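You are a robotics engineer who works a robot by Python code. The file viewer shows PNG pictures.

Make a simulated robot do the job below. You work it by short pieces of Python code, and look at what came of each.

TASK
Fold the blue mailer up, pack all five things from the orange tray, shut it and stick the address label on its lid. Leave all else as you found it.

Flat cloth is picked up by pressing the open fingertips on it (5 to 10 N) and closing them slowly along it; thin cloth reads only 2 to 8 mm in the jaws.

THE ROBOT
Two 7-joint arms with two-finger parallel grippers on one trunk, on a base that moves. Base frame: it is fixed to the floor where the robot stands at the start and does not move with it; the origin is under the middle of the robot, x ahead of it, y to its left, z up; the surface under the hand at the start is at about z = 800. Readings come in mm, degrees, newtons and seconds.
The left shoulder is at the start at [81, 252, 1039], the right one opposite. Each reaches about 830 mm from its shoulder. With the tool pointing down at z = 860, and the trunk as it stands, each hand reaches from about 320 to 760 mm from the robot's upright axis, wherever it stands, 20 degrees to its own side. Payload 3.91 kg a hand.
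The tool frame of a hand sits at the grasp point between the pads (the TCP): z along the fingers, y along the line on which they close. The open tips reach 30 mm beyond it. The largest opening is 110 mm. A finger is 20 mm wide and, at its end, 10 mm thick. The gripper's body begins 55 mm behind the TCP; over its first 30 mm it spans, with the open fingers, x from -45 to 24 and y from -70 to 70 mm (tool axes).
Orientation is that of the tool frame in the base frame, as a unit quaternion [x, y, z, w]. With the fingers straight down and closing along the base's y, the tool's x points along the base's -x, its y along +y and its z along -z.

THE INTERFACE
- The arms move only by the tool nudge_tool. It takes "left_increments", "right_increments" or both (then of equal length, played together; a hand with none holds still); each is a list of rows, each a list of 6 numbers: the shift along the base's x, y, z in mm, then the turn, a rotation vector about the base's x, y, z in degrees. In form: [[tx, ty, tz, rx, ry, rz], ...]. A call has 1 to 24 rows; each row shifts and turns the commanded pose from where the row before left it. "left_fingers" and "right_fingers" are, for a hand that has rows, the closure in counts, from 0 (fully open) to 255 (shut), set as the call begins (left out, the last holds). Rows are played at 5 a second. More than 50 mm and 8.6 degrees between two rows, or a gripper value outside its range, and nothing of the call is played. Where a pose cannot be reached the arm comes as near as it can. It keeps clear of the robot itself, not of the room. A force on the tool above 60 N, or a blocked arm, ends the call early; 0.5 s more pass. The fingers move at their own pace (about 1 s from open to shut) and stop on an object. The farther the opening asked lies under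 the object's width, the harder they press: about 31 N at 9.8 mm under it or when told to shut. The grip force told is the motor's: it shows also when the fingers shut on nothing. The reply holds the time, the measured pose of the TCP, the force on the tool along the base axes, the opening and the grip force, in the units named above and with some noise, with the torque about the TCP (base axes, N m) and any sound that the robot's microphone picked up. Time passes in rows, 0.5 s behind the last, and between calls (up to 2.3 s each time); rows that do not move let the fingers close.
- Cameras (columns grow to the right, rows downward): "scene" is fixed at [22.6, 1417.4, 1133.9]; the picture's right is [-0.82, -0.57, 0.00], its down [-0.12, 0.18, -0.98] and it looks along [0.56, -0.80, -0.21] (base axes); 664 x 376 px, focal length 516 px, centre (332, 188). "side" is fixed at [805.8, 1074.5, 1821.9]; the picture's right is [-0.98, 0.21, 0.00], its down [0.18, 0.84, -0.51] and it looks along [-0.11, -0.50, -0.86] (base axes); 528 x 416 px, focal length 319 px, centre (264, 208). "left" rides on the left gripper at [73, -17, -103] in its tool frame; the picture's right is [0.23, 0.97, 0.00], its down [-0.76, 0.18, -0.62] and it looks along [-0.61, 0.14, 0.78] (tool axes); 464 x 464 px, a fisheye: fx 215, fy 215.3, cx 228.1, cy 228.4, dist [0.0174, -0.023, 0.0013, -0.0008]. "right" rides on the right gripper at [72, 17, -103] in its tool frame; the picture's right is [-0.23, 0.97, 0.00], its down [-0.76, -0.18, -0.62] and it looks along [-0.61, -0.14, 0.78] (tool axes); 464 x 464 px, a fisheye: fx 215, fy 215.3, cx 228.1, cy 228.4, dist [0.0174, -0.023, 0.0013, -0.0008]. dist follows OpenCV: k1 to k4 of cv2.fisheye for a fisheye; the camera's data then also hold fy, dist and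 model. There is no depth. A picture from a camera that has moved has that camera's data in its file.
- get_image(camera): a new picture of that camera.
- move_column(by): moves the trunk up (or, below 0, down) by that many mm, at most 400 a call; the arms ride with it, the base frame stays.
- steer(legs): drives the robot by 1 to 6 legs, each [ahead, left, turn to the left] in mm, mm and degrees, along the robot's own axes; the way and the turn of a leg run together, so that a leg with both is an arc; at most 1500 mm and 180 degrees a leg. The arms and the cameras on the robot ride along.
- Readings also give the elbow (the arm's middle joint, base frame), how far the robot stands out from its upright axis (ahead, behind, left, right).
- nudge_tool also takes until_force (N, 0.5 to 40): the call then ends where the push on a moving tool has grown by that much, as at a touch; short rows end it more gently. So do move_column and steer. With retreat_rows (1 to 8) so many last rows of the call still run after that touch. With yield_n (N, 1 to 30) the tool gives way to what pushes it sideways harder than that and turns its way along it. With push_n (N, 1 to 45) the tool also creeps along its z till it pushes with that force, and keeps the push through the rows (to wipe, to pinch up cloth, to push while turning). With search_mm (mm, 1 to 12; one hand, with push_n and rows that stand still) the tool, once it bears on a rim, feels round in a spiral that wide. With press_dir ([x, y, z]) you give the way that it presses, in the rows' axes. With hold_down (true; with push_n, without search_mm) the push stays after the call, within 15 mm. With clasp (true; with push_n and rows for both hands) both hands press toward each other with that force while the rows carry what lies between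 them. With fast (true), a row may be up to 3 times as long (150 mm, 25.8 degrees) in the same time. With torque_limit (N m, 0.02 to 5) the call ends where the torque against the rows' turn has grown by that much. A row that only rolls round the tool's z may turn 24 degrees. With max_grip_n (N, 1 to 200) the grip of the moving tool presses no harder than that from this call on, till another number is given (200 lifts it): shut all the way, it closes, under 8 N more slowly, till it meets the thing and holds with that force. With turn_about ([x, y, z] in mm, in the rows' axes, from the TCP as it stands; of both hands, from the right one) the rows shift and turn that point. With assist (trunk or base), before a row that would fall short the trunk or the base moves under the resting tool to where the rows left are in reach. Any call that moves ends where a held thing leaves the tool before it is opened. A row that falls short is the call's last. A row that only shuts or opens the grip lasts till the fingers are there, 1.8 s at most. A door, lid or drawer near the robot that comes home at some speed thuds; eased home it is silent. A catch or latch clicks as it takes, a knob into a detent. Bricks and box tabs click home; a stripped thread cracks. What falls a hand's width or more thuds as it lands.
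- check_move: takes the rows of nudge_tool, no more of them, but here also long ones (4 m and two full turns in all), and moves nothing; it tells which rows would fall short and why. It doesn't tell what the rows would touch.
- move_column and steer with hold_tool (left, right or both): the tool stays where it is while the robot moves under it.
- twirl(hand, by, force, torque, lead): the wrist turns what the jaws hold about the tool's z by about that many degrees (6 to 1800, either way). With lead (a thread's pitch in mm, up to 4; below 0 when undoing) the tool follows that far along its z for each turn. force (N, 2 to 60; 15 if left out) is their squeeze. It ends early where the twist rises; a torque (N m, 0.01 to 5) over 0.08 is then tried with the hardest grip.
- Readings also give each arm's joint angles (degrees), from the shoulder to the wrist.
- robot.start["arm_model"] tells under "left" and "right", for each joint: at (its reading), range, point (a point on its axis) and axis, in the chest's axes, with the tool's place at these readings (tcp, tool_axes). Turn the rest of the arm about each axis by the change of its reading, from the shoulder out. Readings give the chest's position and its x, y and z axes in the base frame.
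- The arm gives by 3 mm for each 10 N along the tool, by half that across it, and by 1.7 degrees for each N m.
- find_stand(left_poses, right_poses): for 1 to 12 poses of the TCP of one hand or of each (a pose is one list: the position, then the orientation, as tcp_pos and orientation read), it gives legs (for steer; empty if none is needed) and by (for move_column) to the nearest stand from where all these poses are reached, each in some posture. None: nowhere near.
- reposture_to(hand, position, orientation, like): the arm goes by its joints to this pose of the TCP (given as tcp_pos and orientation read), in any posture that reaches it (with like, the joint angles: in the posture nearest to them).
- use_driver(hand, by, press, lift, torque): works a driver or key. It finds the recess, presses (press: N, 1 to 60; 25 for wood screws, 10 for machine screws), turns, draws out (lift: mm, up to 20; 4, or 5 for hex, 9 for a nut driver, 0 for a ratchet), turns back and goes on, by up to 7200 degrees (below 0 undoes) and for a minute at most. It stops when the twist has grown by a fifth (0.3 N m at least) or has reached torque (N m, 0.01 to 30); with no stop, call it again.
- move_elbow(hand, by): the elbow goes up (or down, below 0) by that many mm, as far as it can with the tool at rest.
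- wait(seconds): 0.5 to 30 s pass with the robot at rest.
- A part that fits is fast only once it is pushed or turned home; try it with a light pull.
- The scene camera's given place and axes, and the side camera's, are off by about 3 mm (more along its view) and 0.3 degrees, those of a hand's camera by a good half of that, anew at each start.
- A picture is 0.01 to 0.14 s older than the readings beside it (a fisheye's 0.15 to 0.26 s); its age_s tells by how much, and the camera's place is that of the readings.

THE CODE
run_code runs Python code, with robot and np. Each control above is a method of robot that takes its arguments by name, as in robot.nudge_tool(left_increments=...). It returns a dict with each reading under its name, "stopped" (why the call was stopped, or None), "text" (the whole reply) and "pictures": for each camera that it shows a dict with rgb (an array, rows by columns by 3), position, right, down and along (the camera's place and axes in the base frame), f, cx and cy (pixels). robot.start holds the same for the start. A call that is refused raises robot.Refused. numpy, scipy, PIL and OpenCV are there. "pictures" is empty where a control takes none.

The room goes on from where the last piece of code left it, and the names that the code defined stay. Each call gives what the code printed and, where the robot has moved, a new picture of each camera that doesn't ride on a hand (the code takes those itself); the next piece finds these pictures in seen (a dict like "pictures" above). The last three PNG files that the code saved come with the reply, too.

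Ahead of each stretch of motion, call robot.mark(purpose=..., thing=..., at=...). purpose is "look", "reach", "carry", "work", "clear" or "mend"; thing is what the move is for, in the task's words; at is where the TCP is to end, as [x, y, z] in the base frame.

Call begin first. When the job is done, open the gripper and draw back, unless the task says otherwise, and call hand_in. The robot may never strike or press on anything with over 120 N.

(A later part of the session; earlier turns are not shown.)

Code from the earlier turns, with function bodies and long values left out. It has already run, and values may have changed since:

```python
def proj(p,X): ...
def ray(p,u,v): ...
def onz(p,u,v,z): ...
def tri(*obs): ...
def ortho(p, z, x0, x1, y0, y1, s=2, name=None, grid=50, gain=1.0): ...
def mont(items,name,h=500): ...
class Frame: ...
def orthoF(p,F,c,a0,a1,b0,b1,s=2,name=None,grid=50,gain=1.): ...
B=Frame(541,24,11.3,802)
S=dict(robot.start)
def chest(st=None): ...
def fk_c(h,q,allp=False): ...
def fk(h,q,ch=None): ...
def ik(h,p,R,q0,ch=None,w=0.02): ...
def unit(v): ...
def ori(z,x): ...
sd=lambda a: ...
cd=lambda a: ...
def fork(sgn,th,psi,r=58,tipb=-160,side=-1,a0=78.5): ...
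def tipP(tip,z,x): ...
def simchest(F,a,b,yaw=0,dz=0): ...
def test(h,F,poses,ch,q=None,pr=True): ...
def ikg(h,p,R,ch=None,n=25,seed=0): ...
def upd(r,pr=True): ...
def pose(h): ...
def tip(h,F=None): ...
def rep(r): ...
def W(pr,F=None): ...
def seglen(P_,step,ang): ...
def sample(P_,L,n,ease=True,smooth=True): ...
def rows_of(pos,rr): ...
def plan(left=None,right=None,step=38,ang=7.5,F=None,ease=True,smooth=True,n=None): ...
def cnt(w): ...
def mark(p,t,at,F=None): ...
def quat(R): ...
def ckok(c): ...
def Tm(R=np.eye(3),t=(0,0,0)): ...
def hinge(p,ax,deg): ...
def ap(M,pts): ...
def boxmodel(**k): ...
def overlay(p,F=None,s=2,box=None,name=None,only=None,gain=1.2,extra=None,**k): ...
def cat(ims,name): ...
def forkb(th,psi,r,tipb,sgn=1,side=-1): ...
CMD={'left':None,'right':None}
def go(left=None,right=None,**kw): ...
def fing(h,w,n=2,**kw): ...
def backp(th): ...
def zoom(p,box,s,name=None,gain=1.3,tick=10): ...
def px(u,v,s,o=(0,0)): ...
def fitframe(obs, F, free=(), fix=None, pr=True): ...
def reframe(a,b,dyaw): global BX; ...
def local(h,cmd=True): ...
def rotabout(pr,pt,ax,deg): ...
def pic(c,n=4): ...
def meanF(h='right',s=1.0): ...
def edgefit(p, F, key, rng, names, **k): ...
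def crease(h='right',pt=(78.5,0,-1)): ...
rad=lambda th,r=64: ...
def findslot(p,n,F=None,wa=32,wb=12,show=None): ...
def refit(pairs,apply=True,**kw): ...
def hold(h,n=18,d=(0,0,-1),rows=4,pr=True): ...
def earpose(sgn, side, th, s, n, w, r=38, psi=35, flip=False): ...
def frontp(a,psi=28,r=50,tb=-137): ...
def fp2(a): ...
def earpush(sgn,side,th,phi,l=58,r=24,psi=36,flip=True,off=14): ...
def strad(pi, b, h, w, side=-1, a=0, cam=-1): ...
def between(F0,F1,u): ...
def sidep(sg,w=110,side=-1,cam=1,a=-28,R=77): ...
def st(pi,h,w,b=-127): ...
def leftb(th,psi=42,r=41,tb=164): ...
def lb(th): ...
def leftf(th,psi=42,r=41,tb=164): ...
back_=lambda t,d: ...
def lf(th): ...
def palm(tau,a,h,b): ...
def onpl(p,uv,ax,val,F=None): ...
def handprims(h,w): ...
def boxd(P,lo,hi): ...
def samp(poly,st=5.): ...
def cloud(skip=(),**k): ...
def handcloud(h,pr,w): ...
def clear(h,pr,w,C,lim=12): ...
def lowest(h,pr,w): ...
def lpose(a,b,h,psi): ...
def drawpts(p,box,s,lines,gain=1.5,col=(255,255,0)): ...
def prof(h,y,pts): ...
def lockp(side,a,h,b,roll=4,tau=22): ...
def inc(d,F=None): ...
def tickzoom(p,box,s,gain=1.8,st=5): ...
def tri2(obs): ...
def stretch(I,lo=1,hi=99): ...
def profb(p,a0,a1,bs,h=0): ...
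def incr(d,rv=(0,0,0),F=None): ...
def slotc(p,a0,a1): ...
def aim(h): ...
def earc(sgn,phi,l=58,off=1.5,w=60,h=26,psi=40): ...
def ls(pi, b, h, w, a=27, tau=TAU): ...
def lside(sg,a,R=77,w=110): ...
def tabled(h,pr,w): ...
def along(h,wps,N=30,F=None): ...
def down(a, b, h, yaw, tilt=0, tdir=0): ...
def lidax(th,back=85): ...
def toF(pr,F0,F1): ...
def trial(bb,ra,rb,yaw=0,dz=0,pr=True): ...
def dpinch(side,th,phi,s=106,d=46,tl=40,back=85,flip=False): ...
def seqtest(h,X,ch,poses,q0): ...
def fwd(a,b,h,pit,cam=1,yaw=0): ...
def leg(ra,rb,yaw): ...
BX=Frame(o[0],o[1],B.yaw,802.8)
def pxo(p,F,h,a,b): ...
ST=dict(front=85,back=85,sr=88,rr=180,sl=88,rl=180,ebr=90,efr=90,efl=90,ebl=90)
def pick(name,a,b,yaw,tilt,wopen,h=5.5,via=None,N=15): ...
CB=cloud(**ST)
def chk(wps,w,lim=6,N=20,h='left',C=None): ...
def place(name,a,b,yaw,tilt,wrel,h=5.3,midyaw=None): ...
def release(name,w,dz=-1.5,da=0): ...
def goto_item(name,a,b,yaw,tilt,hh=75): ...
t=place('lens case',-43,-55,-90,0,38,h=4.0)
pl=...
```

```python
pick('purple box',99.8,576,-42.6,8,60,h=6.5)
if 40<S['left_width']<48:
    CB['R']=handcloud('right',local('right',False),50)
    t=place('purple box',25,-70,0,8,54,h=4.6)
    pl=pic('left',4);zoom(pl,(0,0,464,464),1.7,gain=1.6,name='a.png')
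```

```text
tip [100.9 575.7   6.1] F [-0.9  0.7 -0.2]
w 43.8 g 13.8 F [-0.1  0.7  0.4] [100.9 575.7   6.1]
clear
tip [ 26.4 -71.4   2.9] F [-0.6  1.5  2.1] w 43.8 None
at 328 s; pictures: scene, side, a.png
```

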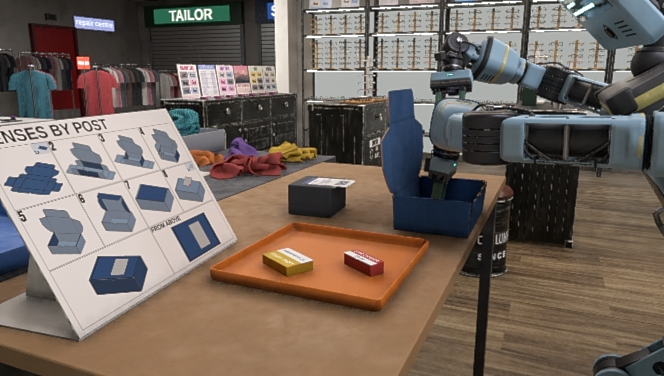

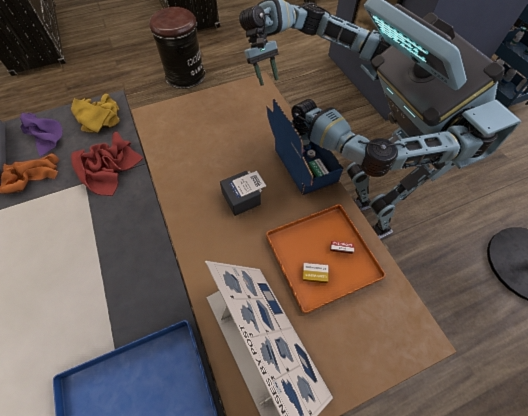

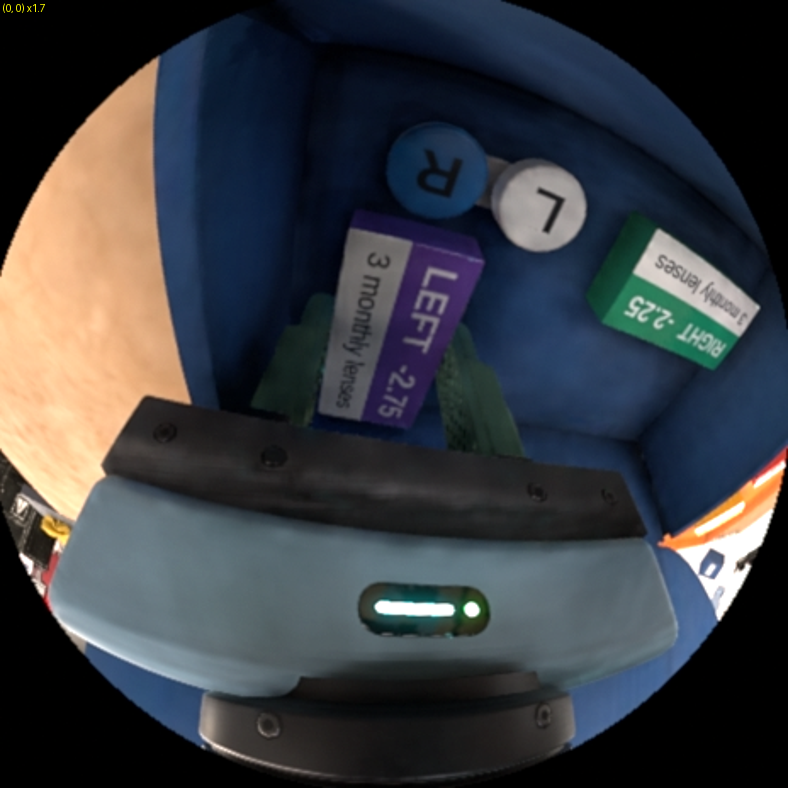

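```python
a=orthoF(pl,BX,0,-95,95,-130,130,s=3.5,grid=20,gain=1.8)
release('purple box',55,0)
pl=goto_item('yellow box',170,717.5,-28.7,8,65)
cat([a,orthoF(pl,B,19,30,240,630,790,s=3.2,grid=20,gain=1.1)],'a.png')
```

```text
w 54.8 F [-1.2  0.4  0.3] [ 26.1 -70.4   3.6]
clear
[161.4 725.   68.9] None
at 333 s; pictures: scene, side, a.png
```

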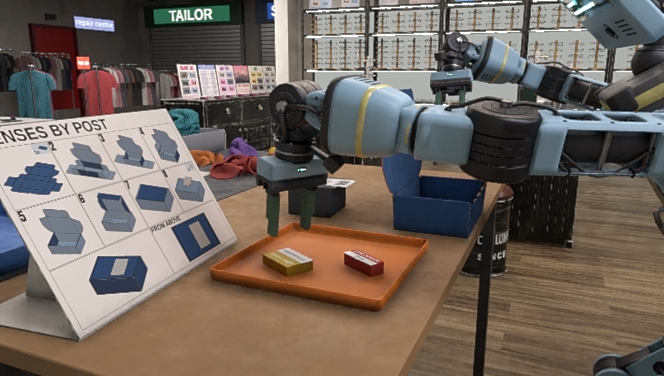

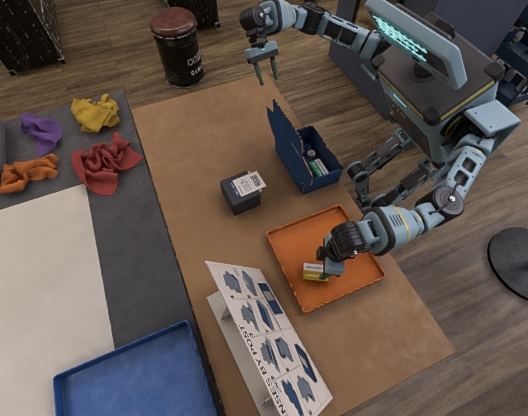

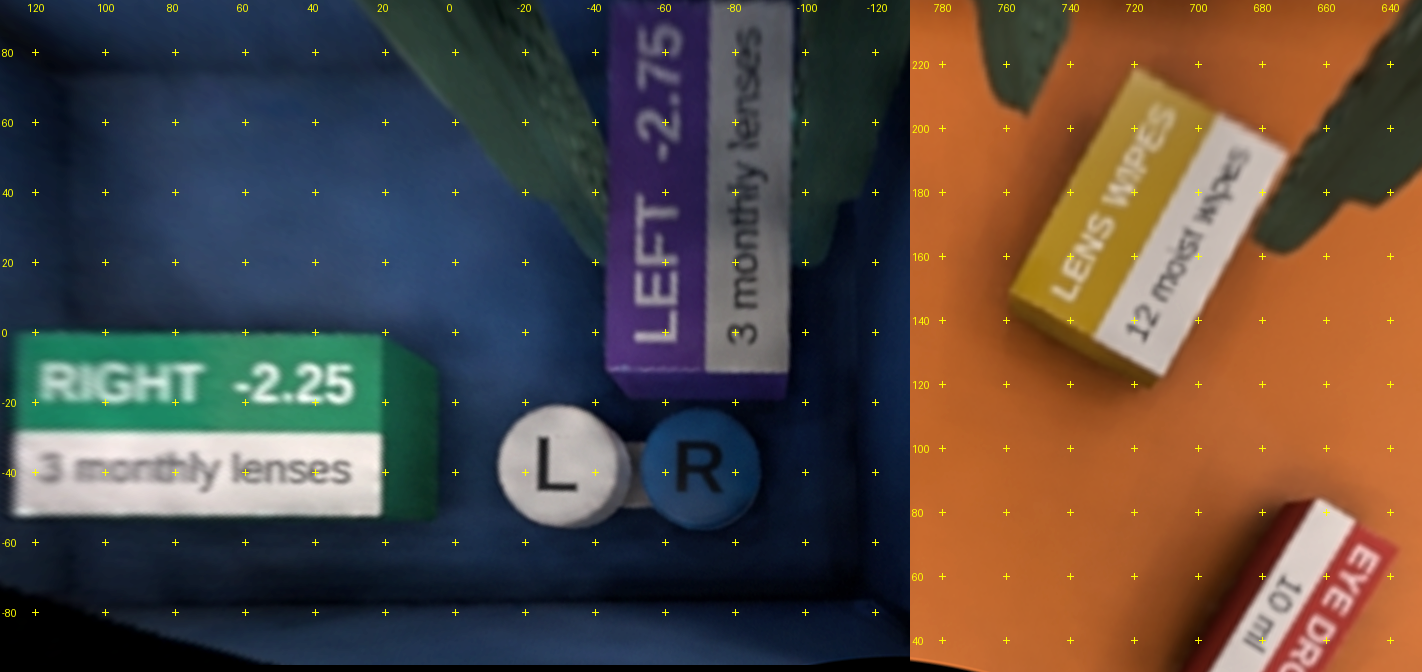

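```python
pick('yellow box',169.7,716,-28.7,8,70,h=6.5)
if 48<S['left_width']<57:
    t=place('yellow box',32.5,1,0,8,62,h=5.2)
    pl=pic('left',4);zoom(pl,(0,0,464,464),1.7,gain=1.6,name='a.png')
```

```text
tip [169.7 717.    6.2] F [ 0.4  0.3 -0.8]
w 53.5 g 14.6 F [-0.1  0.5  0.3] [169.7 717.    6.2]
clear
tip [34.3 -0.4  5. ] F [ 0.8 -0.9  0.6] w 53.3 None
at 340 s; pictures: scene, side, a.png
```

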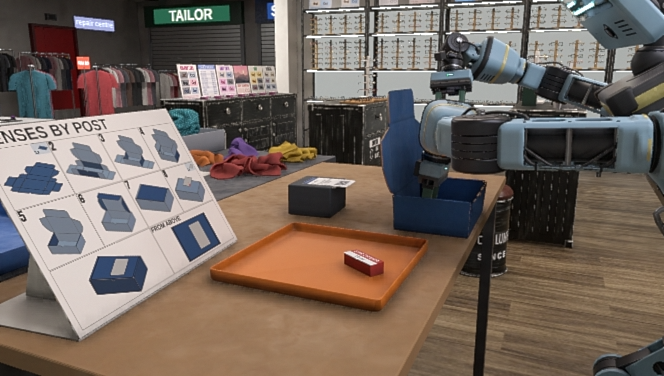

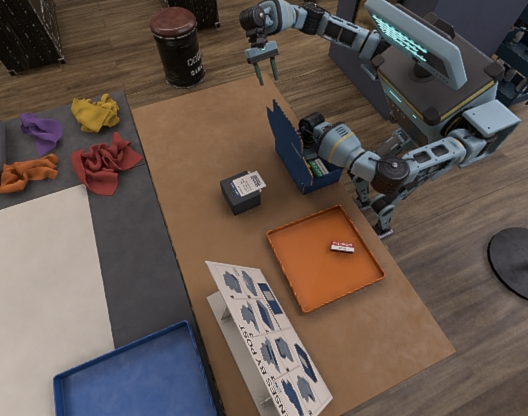

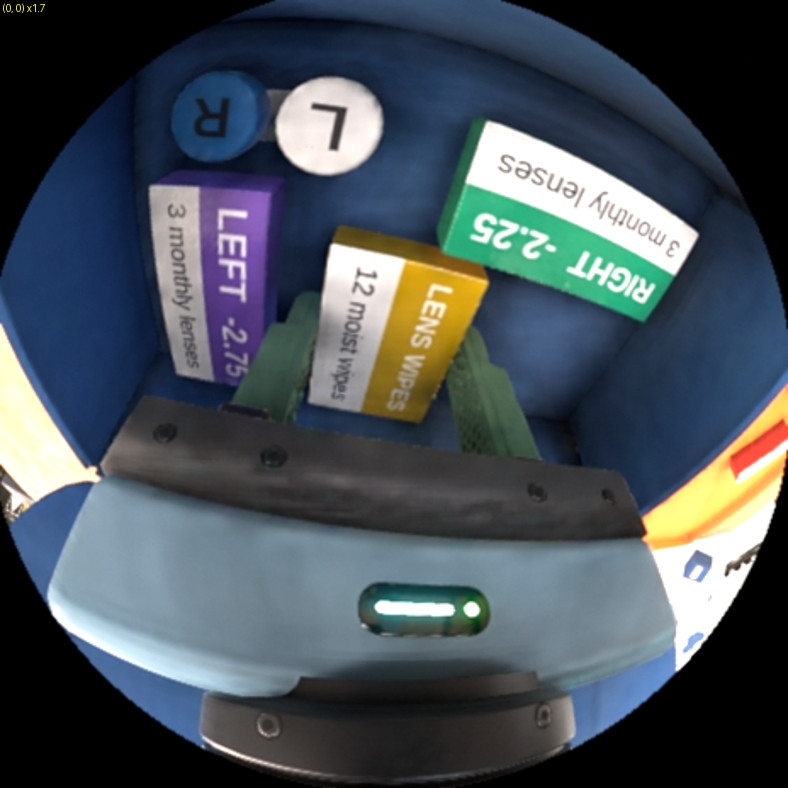

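```python
release('yellow box',62,-1)
pl=goto_item('red box',46.2,673,-31.4,8,60)
o_=orthoF(pl,B,21,-20,110,610,740,s=4,grid=20,gain=1.1);o_.save('a.png')
```

```text
w 62.7 F [ 0.2 -0.9 -0.4] [34.2  1.7  2.6]
clear
[ 40.3 677.1  61.6] None
at 344 s; pictures: scene, side, a.png
```

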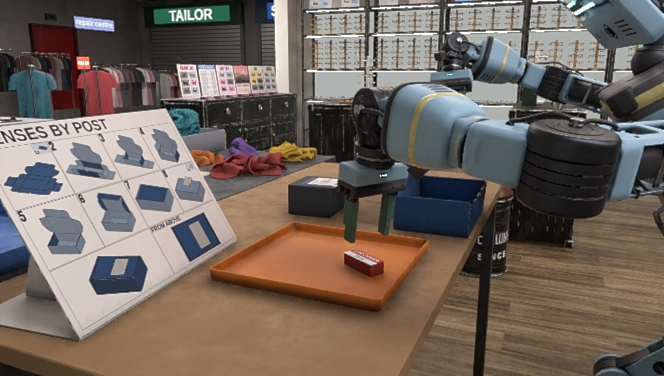

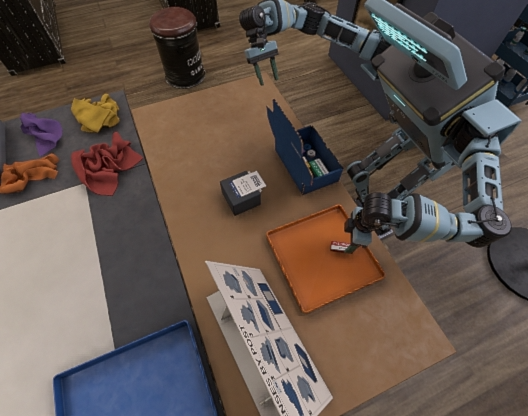

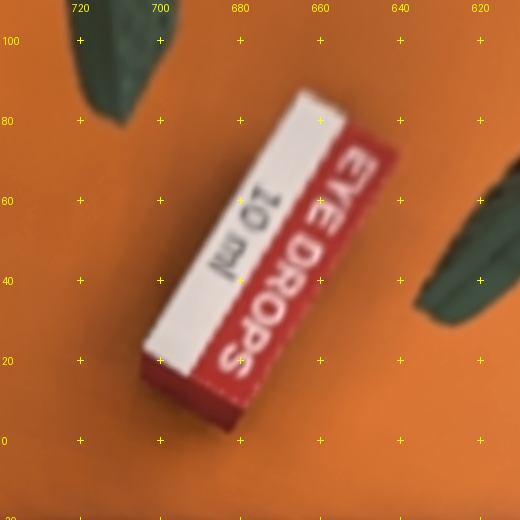

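```python
pick('red box',46,672.5,-31.4,8,48,h=7)
if 24<S['left_width']<33:
    t=place('red box',31.5,68,0,8,40,h=5.2)
    pl=pic('left',6);zoom(pl,(0,0,464,464),1.7,gain=1.6,name='a.png')
```

```text
tip [ 46.7 671.3   7.5] F [ 0.1 -0.1 -0.4]
w 28.9 g 14.4 F [-0.2 -0.7  0.7] [ 45.9 672.    7.2]
clear
tip [34.5 67.6  4. ] F [ 0.4 -0.1 -0.3] w 28.9 None
at 350 s; pictures: scene, side, a.png
```

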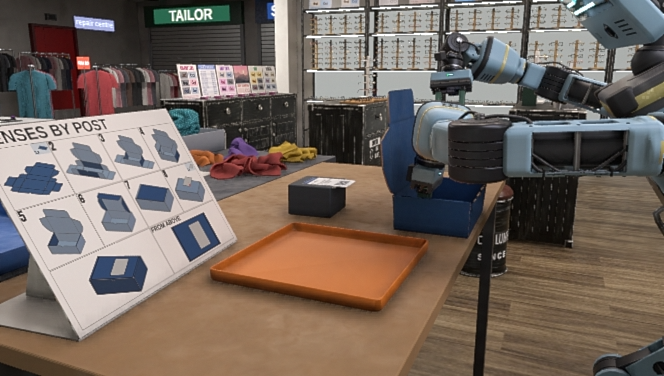

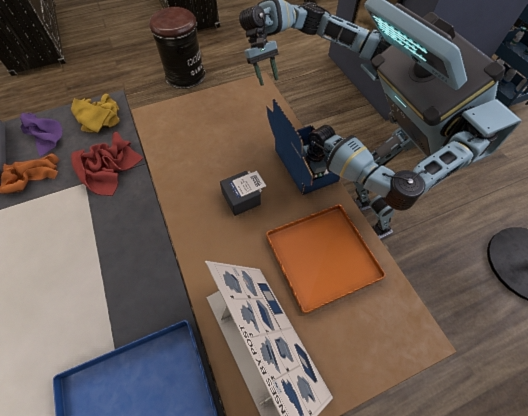

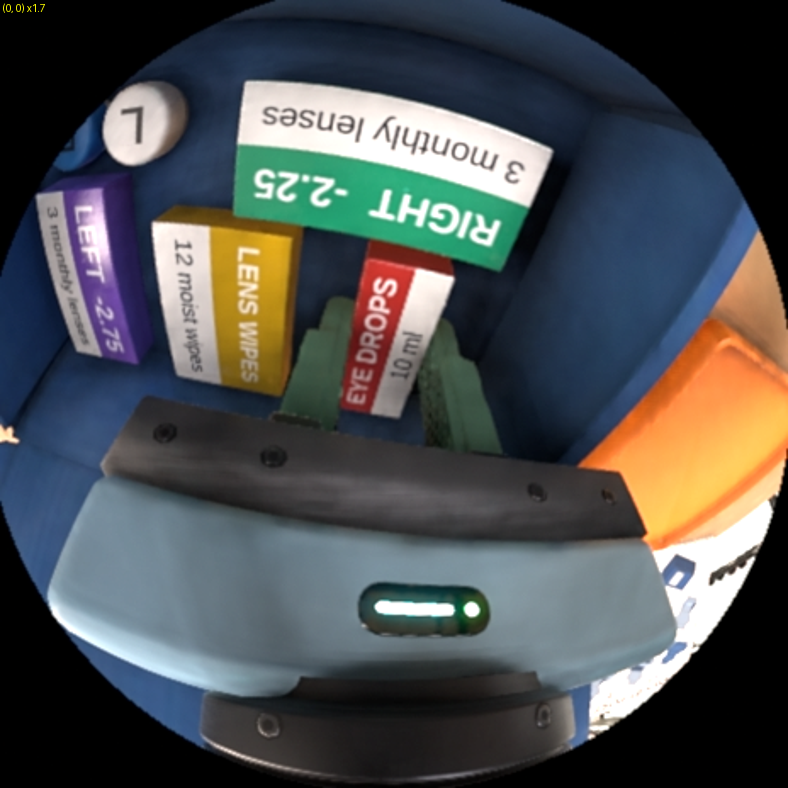

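```python
cmdL=CMD['left'];reframe(-0.5,-2.5,0)
dL=lambda th,ph,tl=16: dpinch(1,th,ph,s=101,d=47,tl=tl)
dR=lambda th,ph,tl=28: dpinch(-1,th,ph,s=104,d=50,tl=tl,flip=True)
TP=((-4,0),(-4,32),(-4,64),(-4,95),(12,95),(27,95),(41,95))
for dz in(0,80):
    ch=chest();ch=(ch[0]+[0,0,dz],ch[1]);print(dz)
    print('L',*seqtest('left',BX,ch,[dL(*x) for x in TP],[117,30,-61,87,90,-84,-20]),sep='\n  ')
    print('R',*seqtest('right',BX,ch,[dR(*x) for x in TP],S['right_joint angles']),sep='\n  ')
for th,ph in TP:
    C=cloud(**dict(ST,lid=th+5,dl=ph,dr=ph));print(th,ph,[c for c in clear('left',dL(th,ph),3,C,10) if '/dl' not in c or c[0]!='f'],[c for c in clear('right',dR(th,ph),3,C,10) if '/dr' not in c or c[0]!='f'])
print(S['chest position'],S['chest axes'])
```

```text
0
L
   0.0 [126, 20, -65, 62, 95, -106, -45]
   0.0 [125, 26, -65, 80, 91, -102, -3]
   0.0 [126, 25, -67, 88, 86, -103, 36]
   0.0 [129, 18, -70, 86, 81, -109, 70]
   0.0 [126, 23, -72, 108, 69, -105, 83]
   0.0 [123, 26, -77, 124, 53, -105, 93]
   0.0 [121, 26, -87, 134, 33, -107, 102]
R
   0.0 [136, 36, -87, 65, -59, 91, -55]
   0.0 [140, 46, -91, 90, -70, 77, -11]
   0.0 [146, 44, -95, 104, -84, 76, 36]
   0.0 [151, 33, -99, 103, -90, 84, 75]
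   0.0 [150, 38, -101, 123, -110, 83, 93]
   0.0 [146, 38, -106, 137, -133, 89, 109]
   1.8 [140, 33, -115, 143, -157, 101, 120]
80
L
   0.0 [119, 23, -67, 68, 92, -99, -45]
   0.0 [117, 29, -67, 85, 86, -95, -3]
   0.0 [117, 27, -68, 93, 79, -98, 37]
   0.0 [119, 19, -70, 91, 74, -105, 72]
   0.0 [115, 25, -74, 112, 59, -102, 84]
   0.0 [112, 27, -81, 125, 40, -103, 94]
   0.0 [108, 27, -92, 132, 18, -105, 101]
R
   0.0 [129, 38, -89, 70, -62, 83, -57]
   0.0 [132, 48, -92, 95, -75, 69, -11]
   0.0 [136, 46, -95, 108, -94, 71, 39]
   0.0 [139, 34, -98, 108, -101, 83, 80]
   0.0 [136, 38, -101, 126, -124, 84, 97]
   0.0 [130, 37, -107, 137, -149, 92, 110]
   0.0 [143, 20, -137, 139, -163, 98, 142]
-4 0 [] []
-4 32 [] []
-4 64 [] []
-4 95 [] []
12 95 [] []
27 95 [] []
41 95 [] []
[9.8, 250.3, 1050.1] [[0.8166, 0.1668, -0.5526], [-0.2001, 0.9798, 0.0], [0.5415, 0.1106, 0.8334]]
at 350 s; pictures: none, as the robot has not moved
```

```python
release('red box',42,-0.8)
p,R=local('left')
preL=back_(dL(-3,0),52);preR=back_(dR(-3,0),50)
LW=[back_((p,R),45),back_((p,R),95),down(8,135,165,-25,8,-25),down(42,200,215,-68,12,-68),preL]
r0=local('right',False);RW=[preR]
CB=cloud(**ST)
o1=chk(LW,42,8);o2=chk(RW,42,8,h='right')
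mark('reach','side flaps of the lid',dL(-3,0)[0])
go(left=LW,right=RW,rw=42)
P={c:pic(c,8) for c in['left','right']}
on=['lid','tuck','dl','dr','back','sl','sr']
cat([overlay(P[c],s=1.9,gain=1.4,only=on,**dict(ST,lid=2)) for c in P],'a.png')
```

```text
w 41.9 F [ 0.1 -0.2  0.4] [32.9 70.5  4.3]
clear
clear
t 355.0 stopped None
  left tip [ 96.  172.5 223.2] z [-0.06 -0.28 -0.96] F [ 0.5 -0.3  0.3] M [-0.    0.04 -0.02] w 41.9 g 0.1 q [135, 21, -72, 56, 102, -107, -48]
  right tip [  92.4 -185.4  220.9] z [-0.05  0.47 -0.88] F [0.4 0.2 0.7] M [-0.01  0.   -0.01] w 41.8 g 0.1 q [139, 36, -85, 61, -59, 97, -57]
  > left joints allow a turn about the tool's z of: [120.0, -220.0]
  > right joints allow a turn about the tool's z of: [250.0, -120.0]
at 355 s; pictures: scene, side, a.png
```

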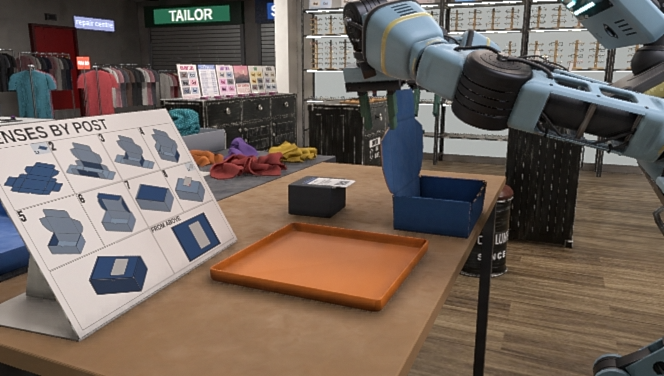

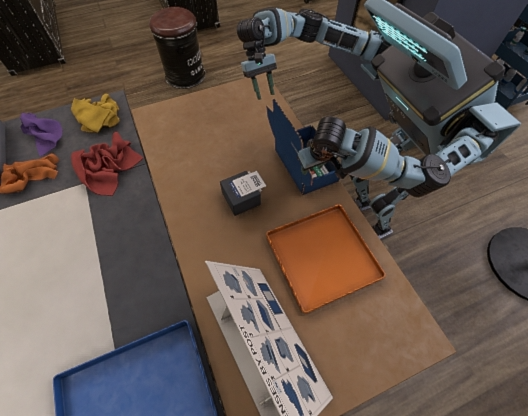

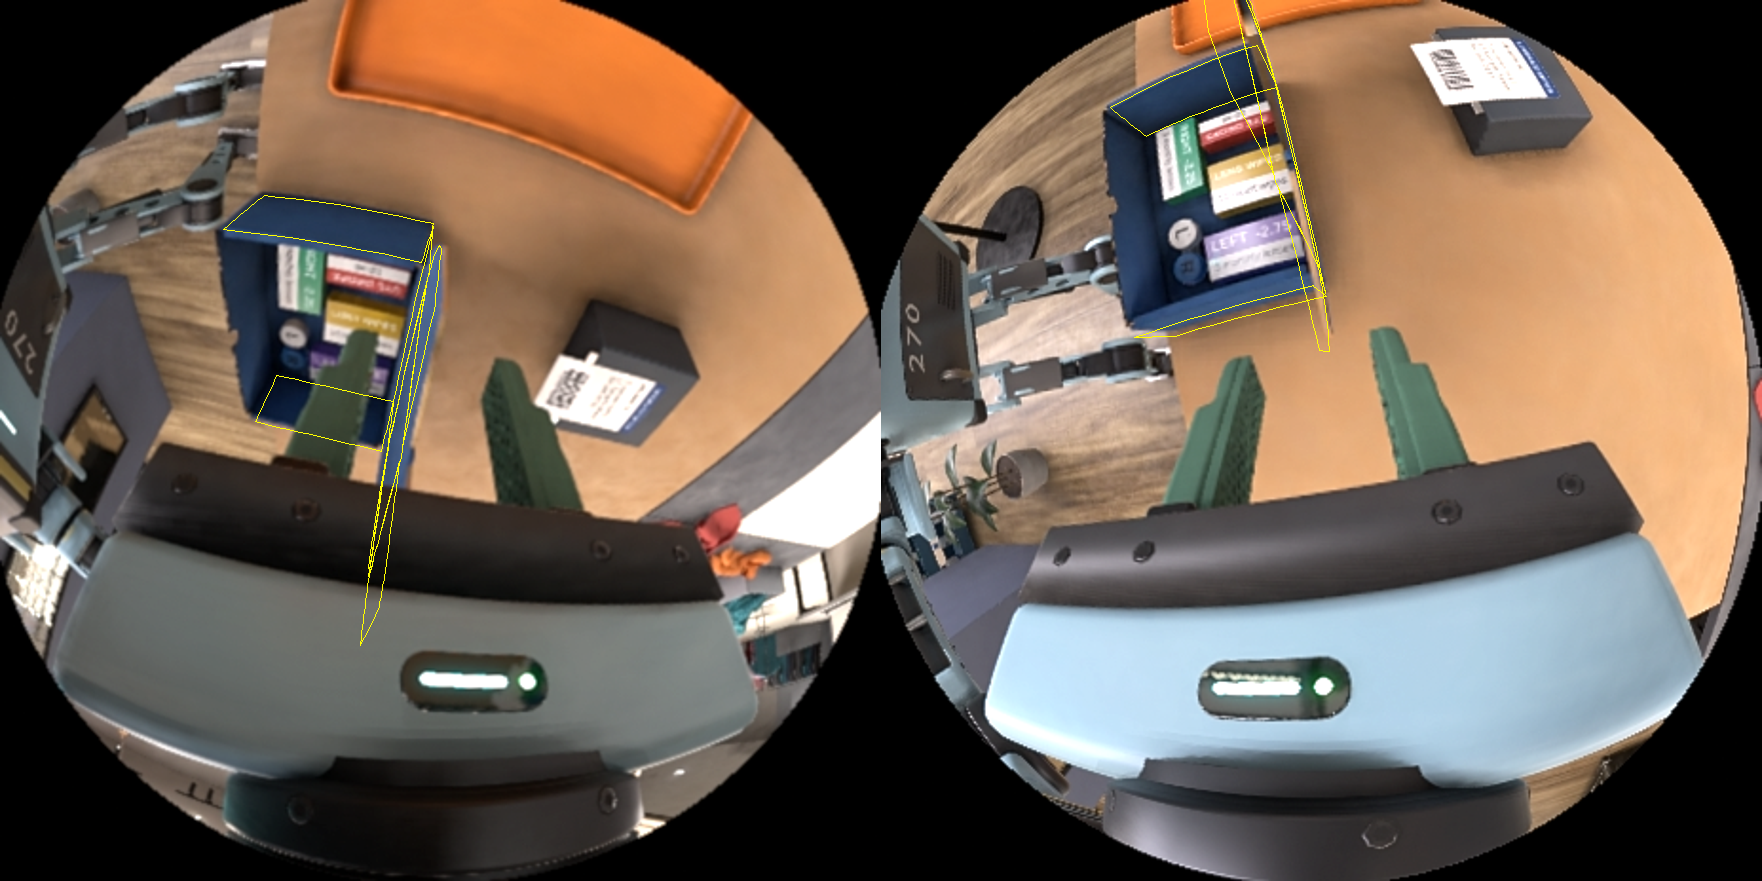

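```python
K=dict(ST,lid=1)
cat([zoom(P['left'],(105,90,255,270),4.6,gain=1.8),overlay(P['left'],s=4.6,box=(105,90,255,270),gain=1.8,only=['dl','sl','base'],**K)],'a.png')
cat([zoom(P['right'],(115,100,265,200),5.5,gain=1.6),overlay(P['right'],s=5.5,box=(115,100,265,200),gain=1.6,only=['dr','sr','base'],**K)],'b.png')
```

```text
at 355 s; pictures: a.png, b.png
```

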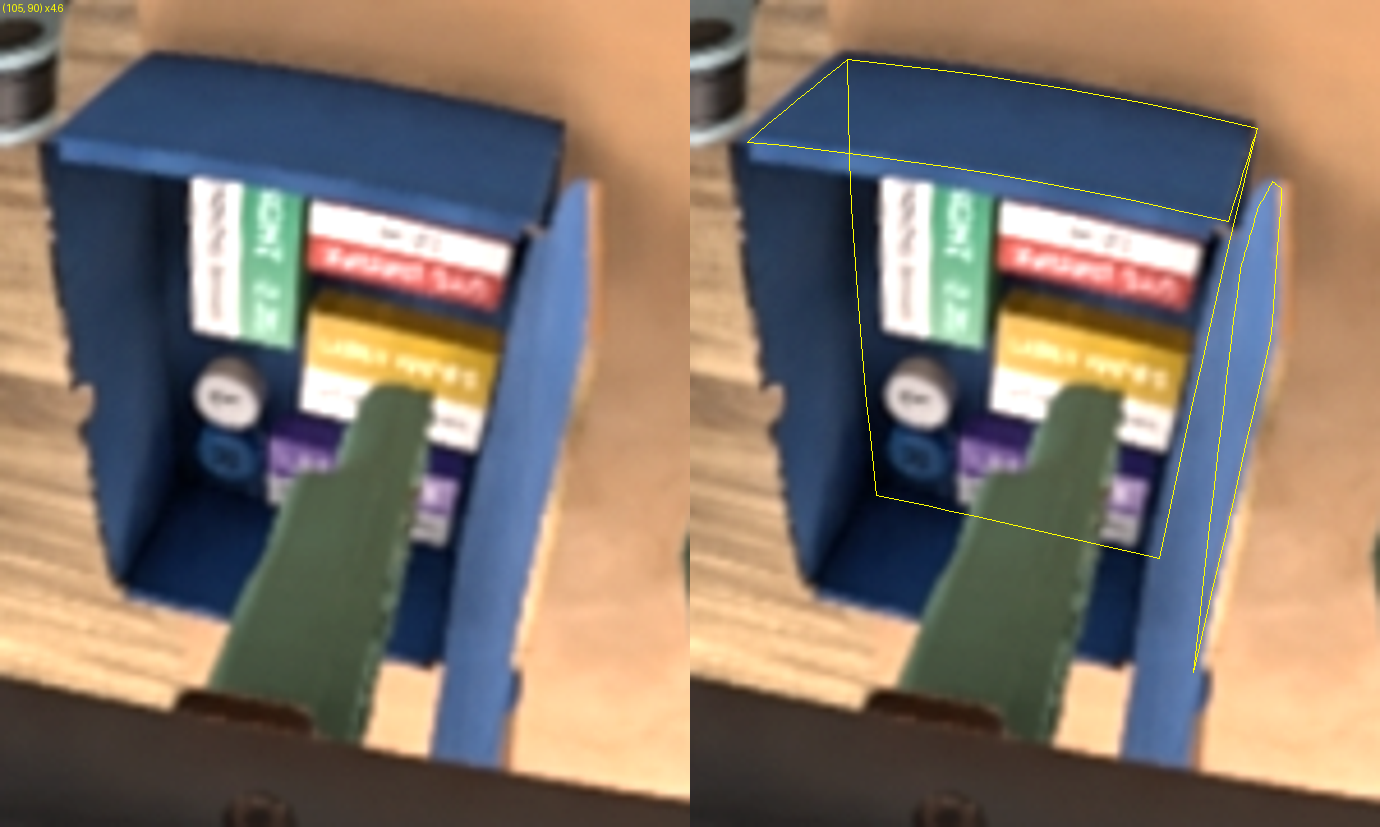

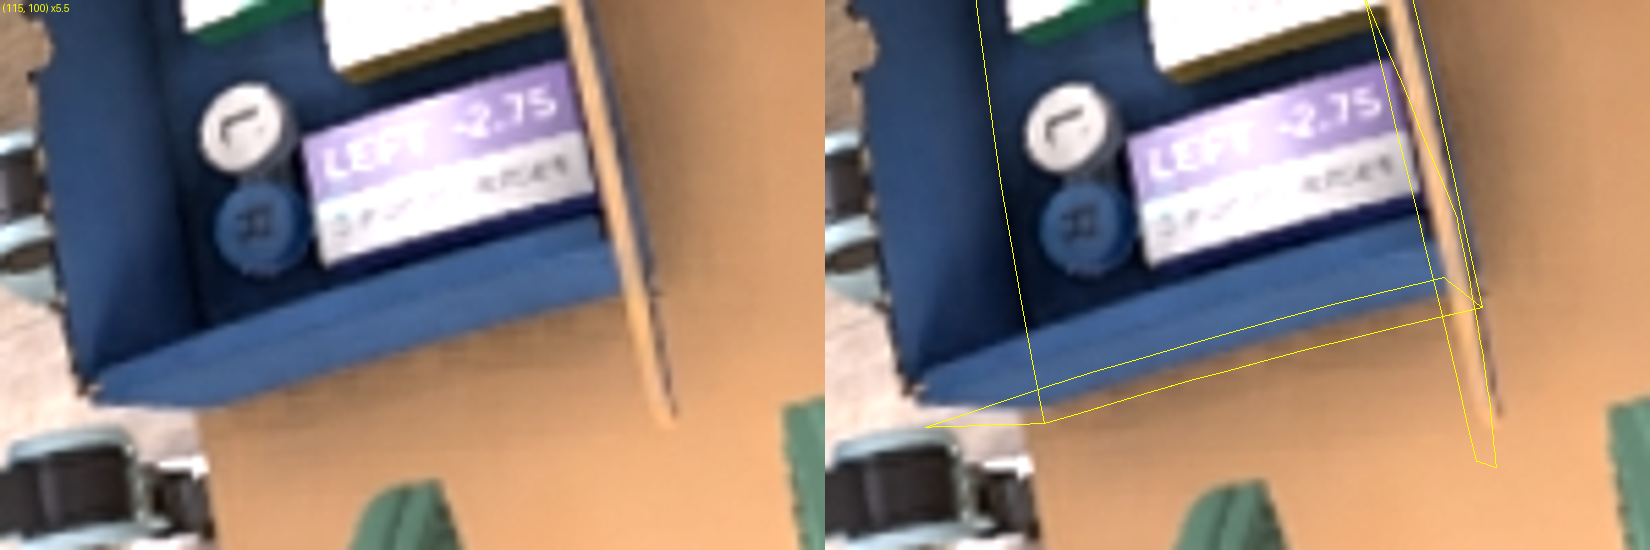

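```python
sh=lambda t,d:(t[0]+d,t[1])
DL=lambda th,ph,tl=16: sh(dL(th,ph,tl),[1.2,1,0])
DR=lambda th,ph,tl=28: sh(dR(th,ph,tl),[1.5,4.5,0])
go(left=[DL(-4,0)],right=[DR(-4,0)],step=18,pr=False)
upd(robot.nudge_tool(left_increments=[[0]*6],right_increments=[[0]*6],left_fingers=255,right_fingers=255,max_grip_n=16))
TP=[(-4,x) for x in(16,32,48,64,80,96)]
go(left=[DL(*x) for x in TP],right=[DR(*x) for x in TP],dry=True)
P={c:pic(c,4) for c in['left','right']}
cat([overlay(P[c],s=1.7,gain=1.4,only=on,**K) for c in P],'a.png')
```

```text
t 358.6 stopped None
  left tip [ 93.4 157.9 173.5] z [-0.08 -0.28 -0.96] F [-0.7  0.  -0.1] M [-0.   -0.01 -0.02] w 2.7 g 15.7 q [130, 21, -72, 61, 100, -103, -46]
  right tip [  93.2 -159.   178.1] z [-0.06  0.47 -0.88] F [0.7 0.3 0.4] M [-0.03  0.04 -0.02] w 2.1 g 16.7 q [135, 36, -86, 65, -60, 92, -54]
  > left joints allow a turn about the tool's z of: [120.0, -220.0]
  > right joints allow a turn about the tool's z of: [250.0, -120.0]
14 rows every row is in reach
at 359 s; pictures: scene, side, a.png
```

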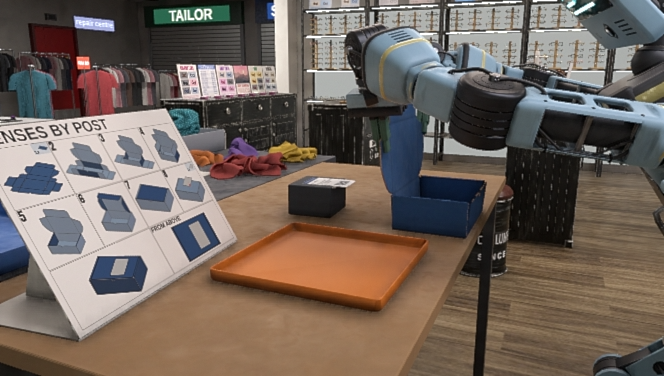

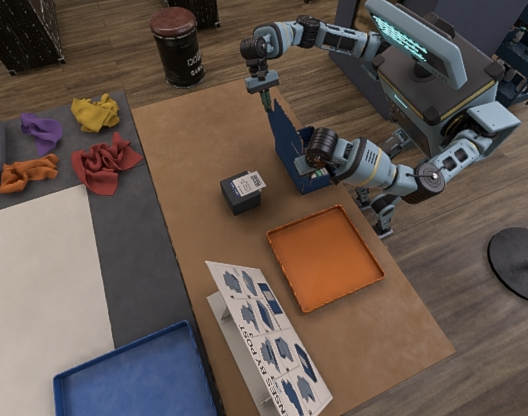

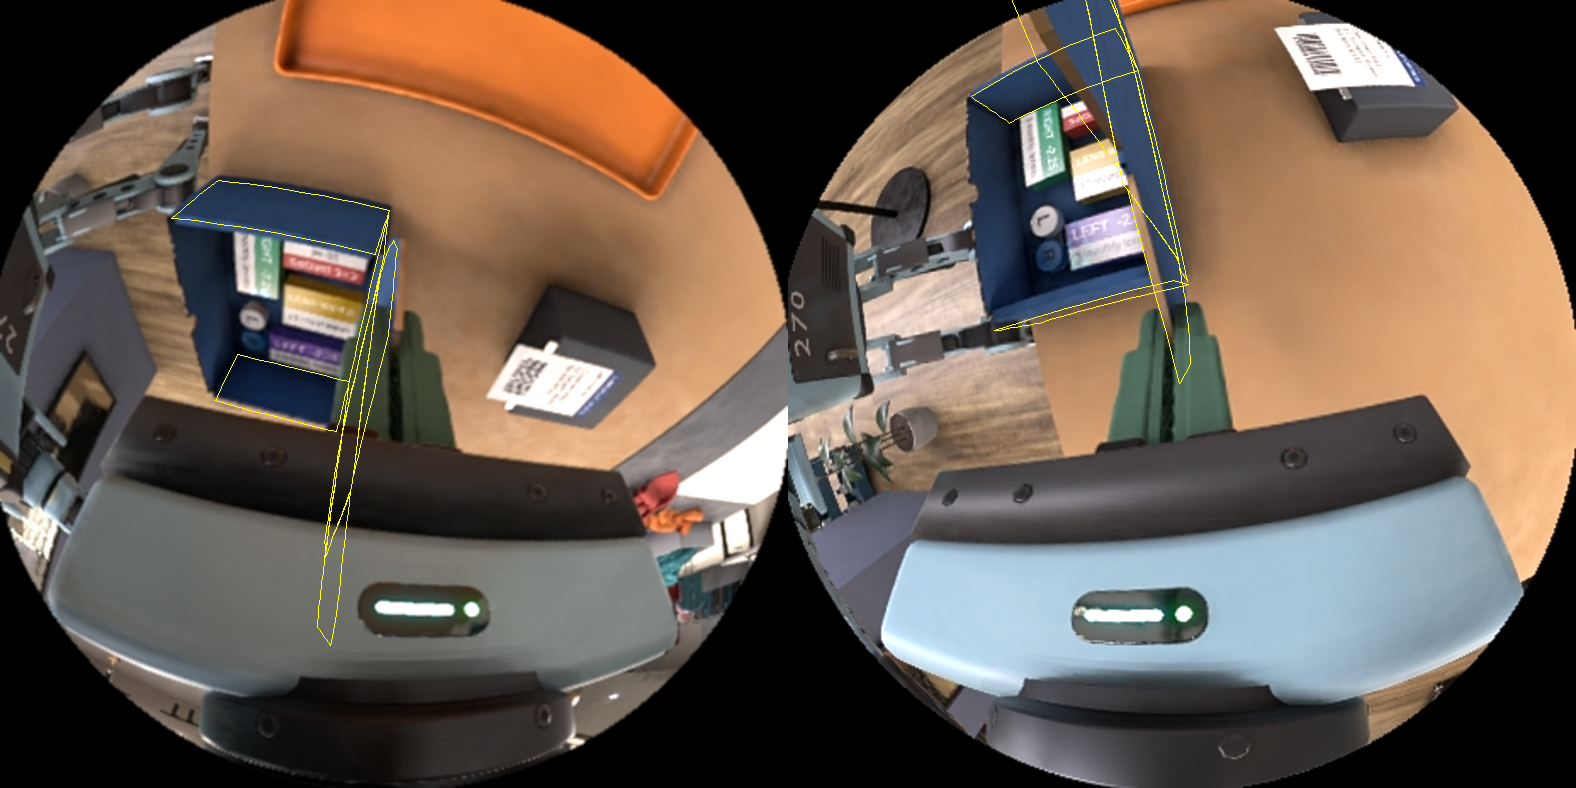

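```python
mark('work','side flaps of the lid',DL(-4,96)[0])
go(left=[DL(*x) for x in TP],right=[DR(*x) for x in TP],ang=6.5)
P={c:pic(c,4) for c in['left','right']}
K=dict(ST,lid=1,dl=96,dr=96)
cat([overlay(P[c],s=1.7,gain=1.4,only=on,**K) for c in P],'a.png')
```

```text
t 362.2 stopped None
  left tip [ 49.8 108.3 177.2] z [ 0.21  0.03 -0.98] F [0.6 3.4 0.5] M [ 0.11 -0.02  0.07] w 2.6 g 16.3 q [138, 20, -83, 86, 91, -99, 72]
  right tip [  42.4 -103.5  180.9] z [ 0.41 -0.05 -0.91] F [-0.2 -3.3 -0.3] M [-0.01 -0.07 -0.11] w 2.1 g 16.3 q [153, 32, -102, 104, -89, 83, 77]
  > left joints allow a turn about the tool's z of: [240.0, -100.0]
  > right joints allow a turn about the tool's z of: [90.0, -240.0]
at 362 s; pictures: scene, side, a.png
```

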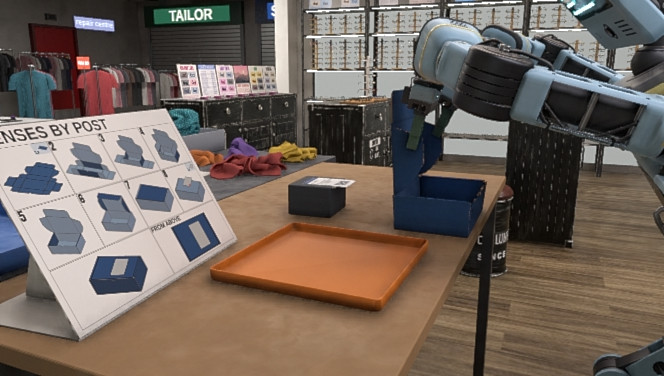

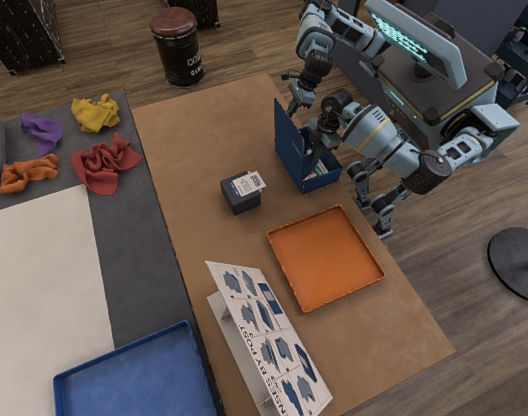

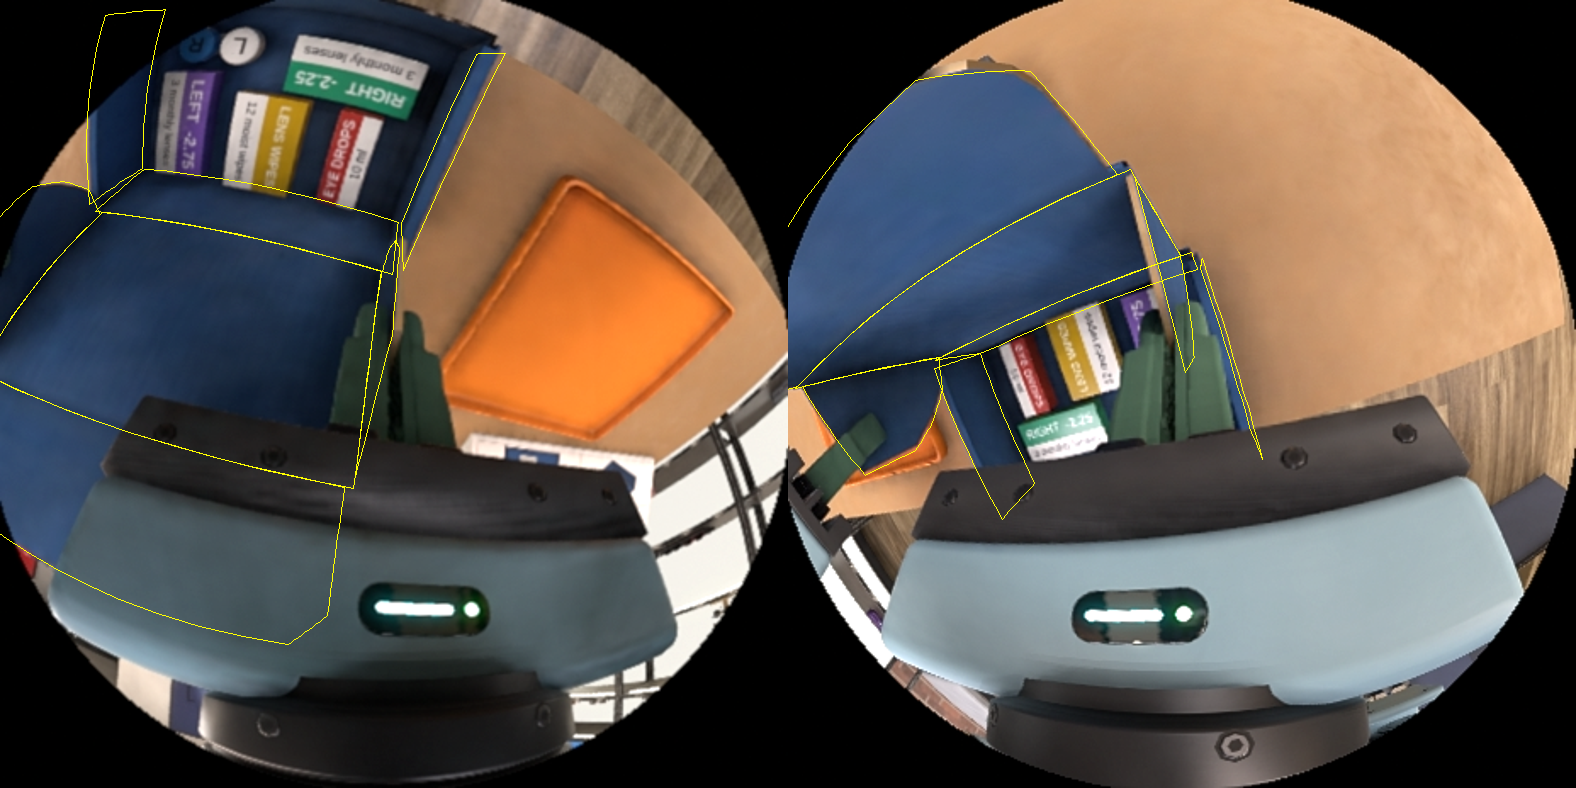

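```python
TP=[(5,95),(14,95),(23,95),(32,95),(41,95)]
LW=[DL(*x) for x in TP];RW=[DR(*x,tl=28-0.8*i) for i,x in enumerate(TP)]
c=go(left=LW,right=RW,dry=True,ang=5)
if ckok(c):
    mark('work','lid of the blue mailer',LW[-1][0])
    go(left=LW,right=RW,ang=5)
    P={c:pic(c,4) for c in['left','right','scene']}
    K=dict(ST,lid=46,dl=95,dr=95)
    cat([overlay(P[c],s=1.5,gain=1.5,only=on,**K) for c in['left','right']]+[overlay(P['scene'],s=4,box=(380,90,500,250),gain=1.6,only=on+['front'],**K)],'a.png')
```

```text
10 rows every row is in reach
t 364.7 stopped None
  left tip [-14.2 108.  119.1] z [ 0.85  0.02 -0.53] F [-0.9  2.8  5.7] M [ 0.09 -0.14  0.17] w 2.6 g 16.2 q [135, 26, -99, 134, 40, -100, 113]
  right tip [ -20.5 -105.2  117.9] z [ 0.92 -0.04 -0.4 ] F [-0.9 -5.6  0.2] M [ 0.14 -0.24 -0.22] w 2.3 g 16.9 q [146, 32, -118, 144, -151, 97, 125]
  > left joints allow a turn about the tool's z of: [310.0, -90.0]
  > right joints allow a turn about the tool's z of: [70.0, -320.0]
at 365 s; pictures: scene, side, a.png
```

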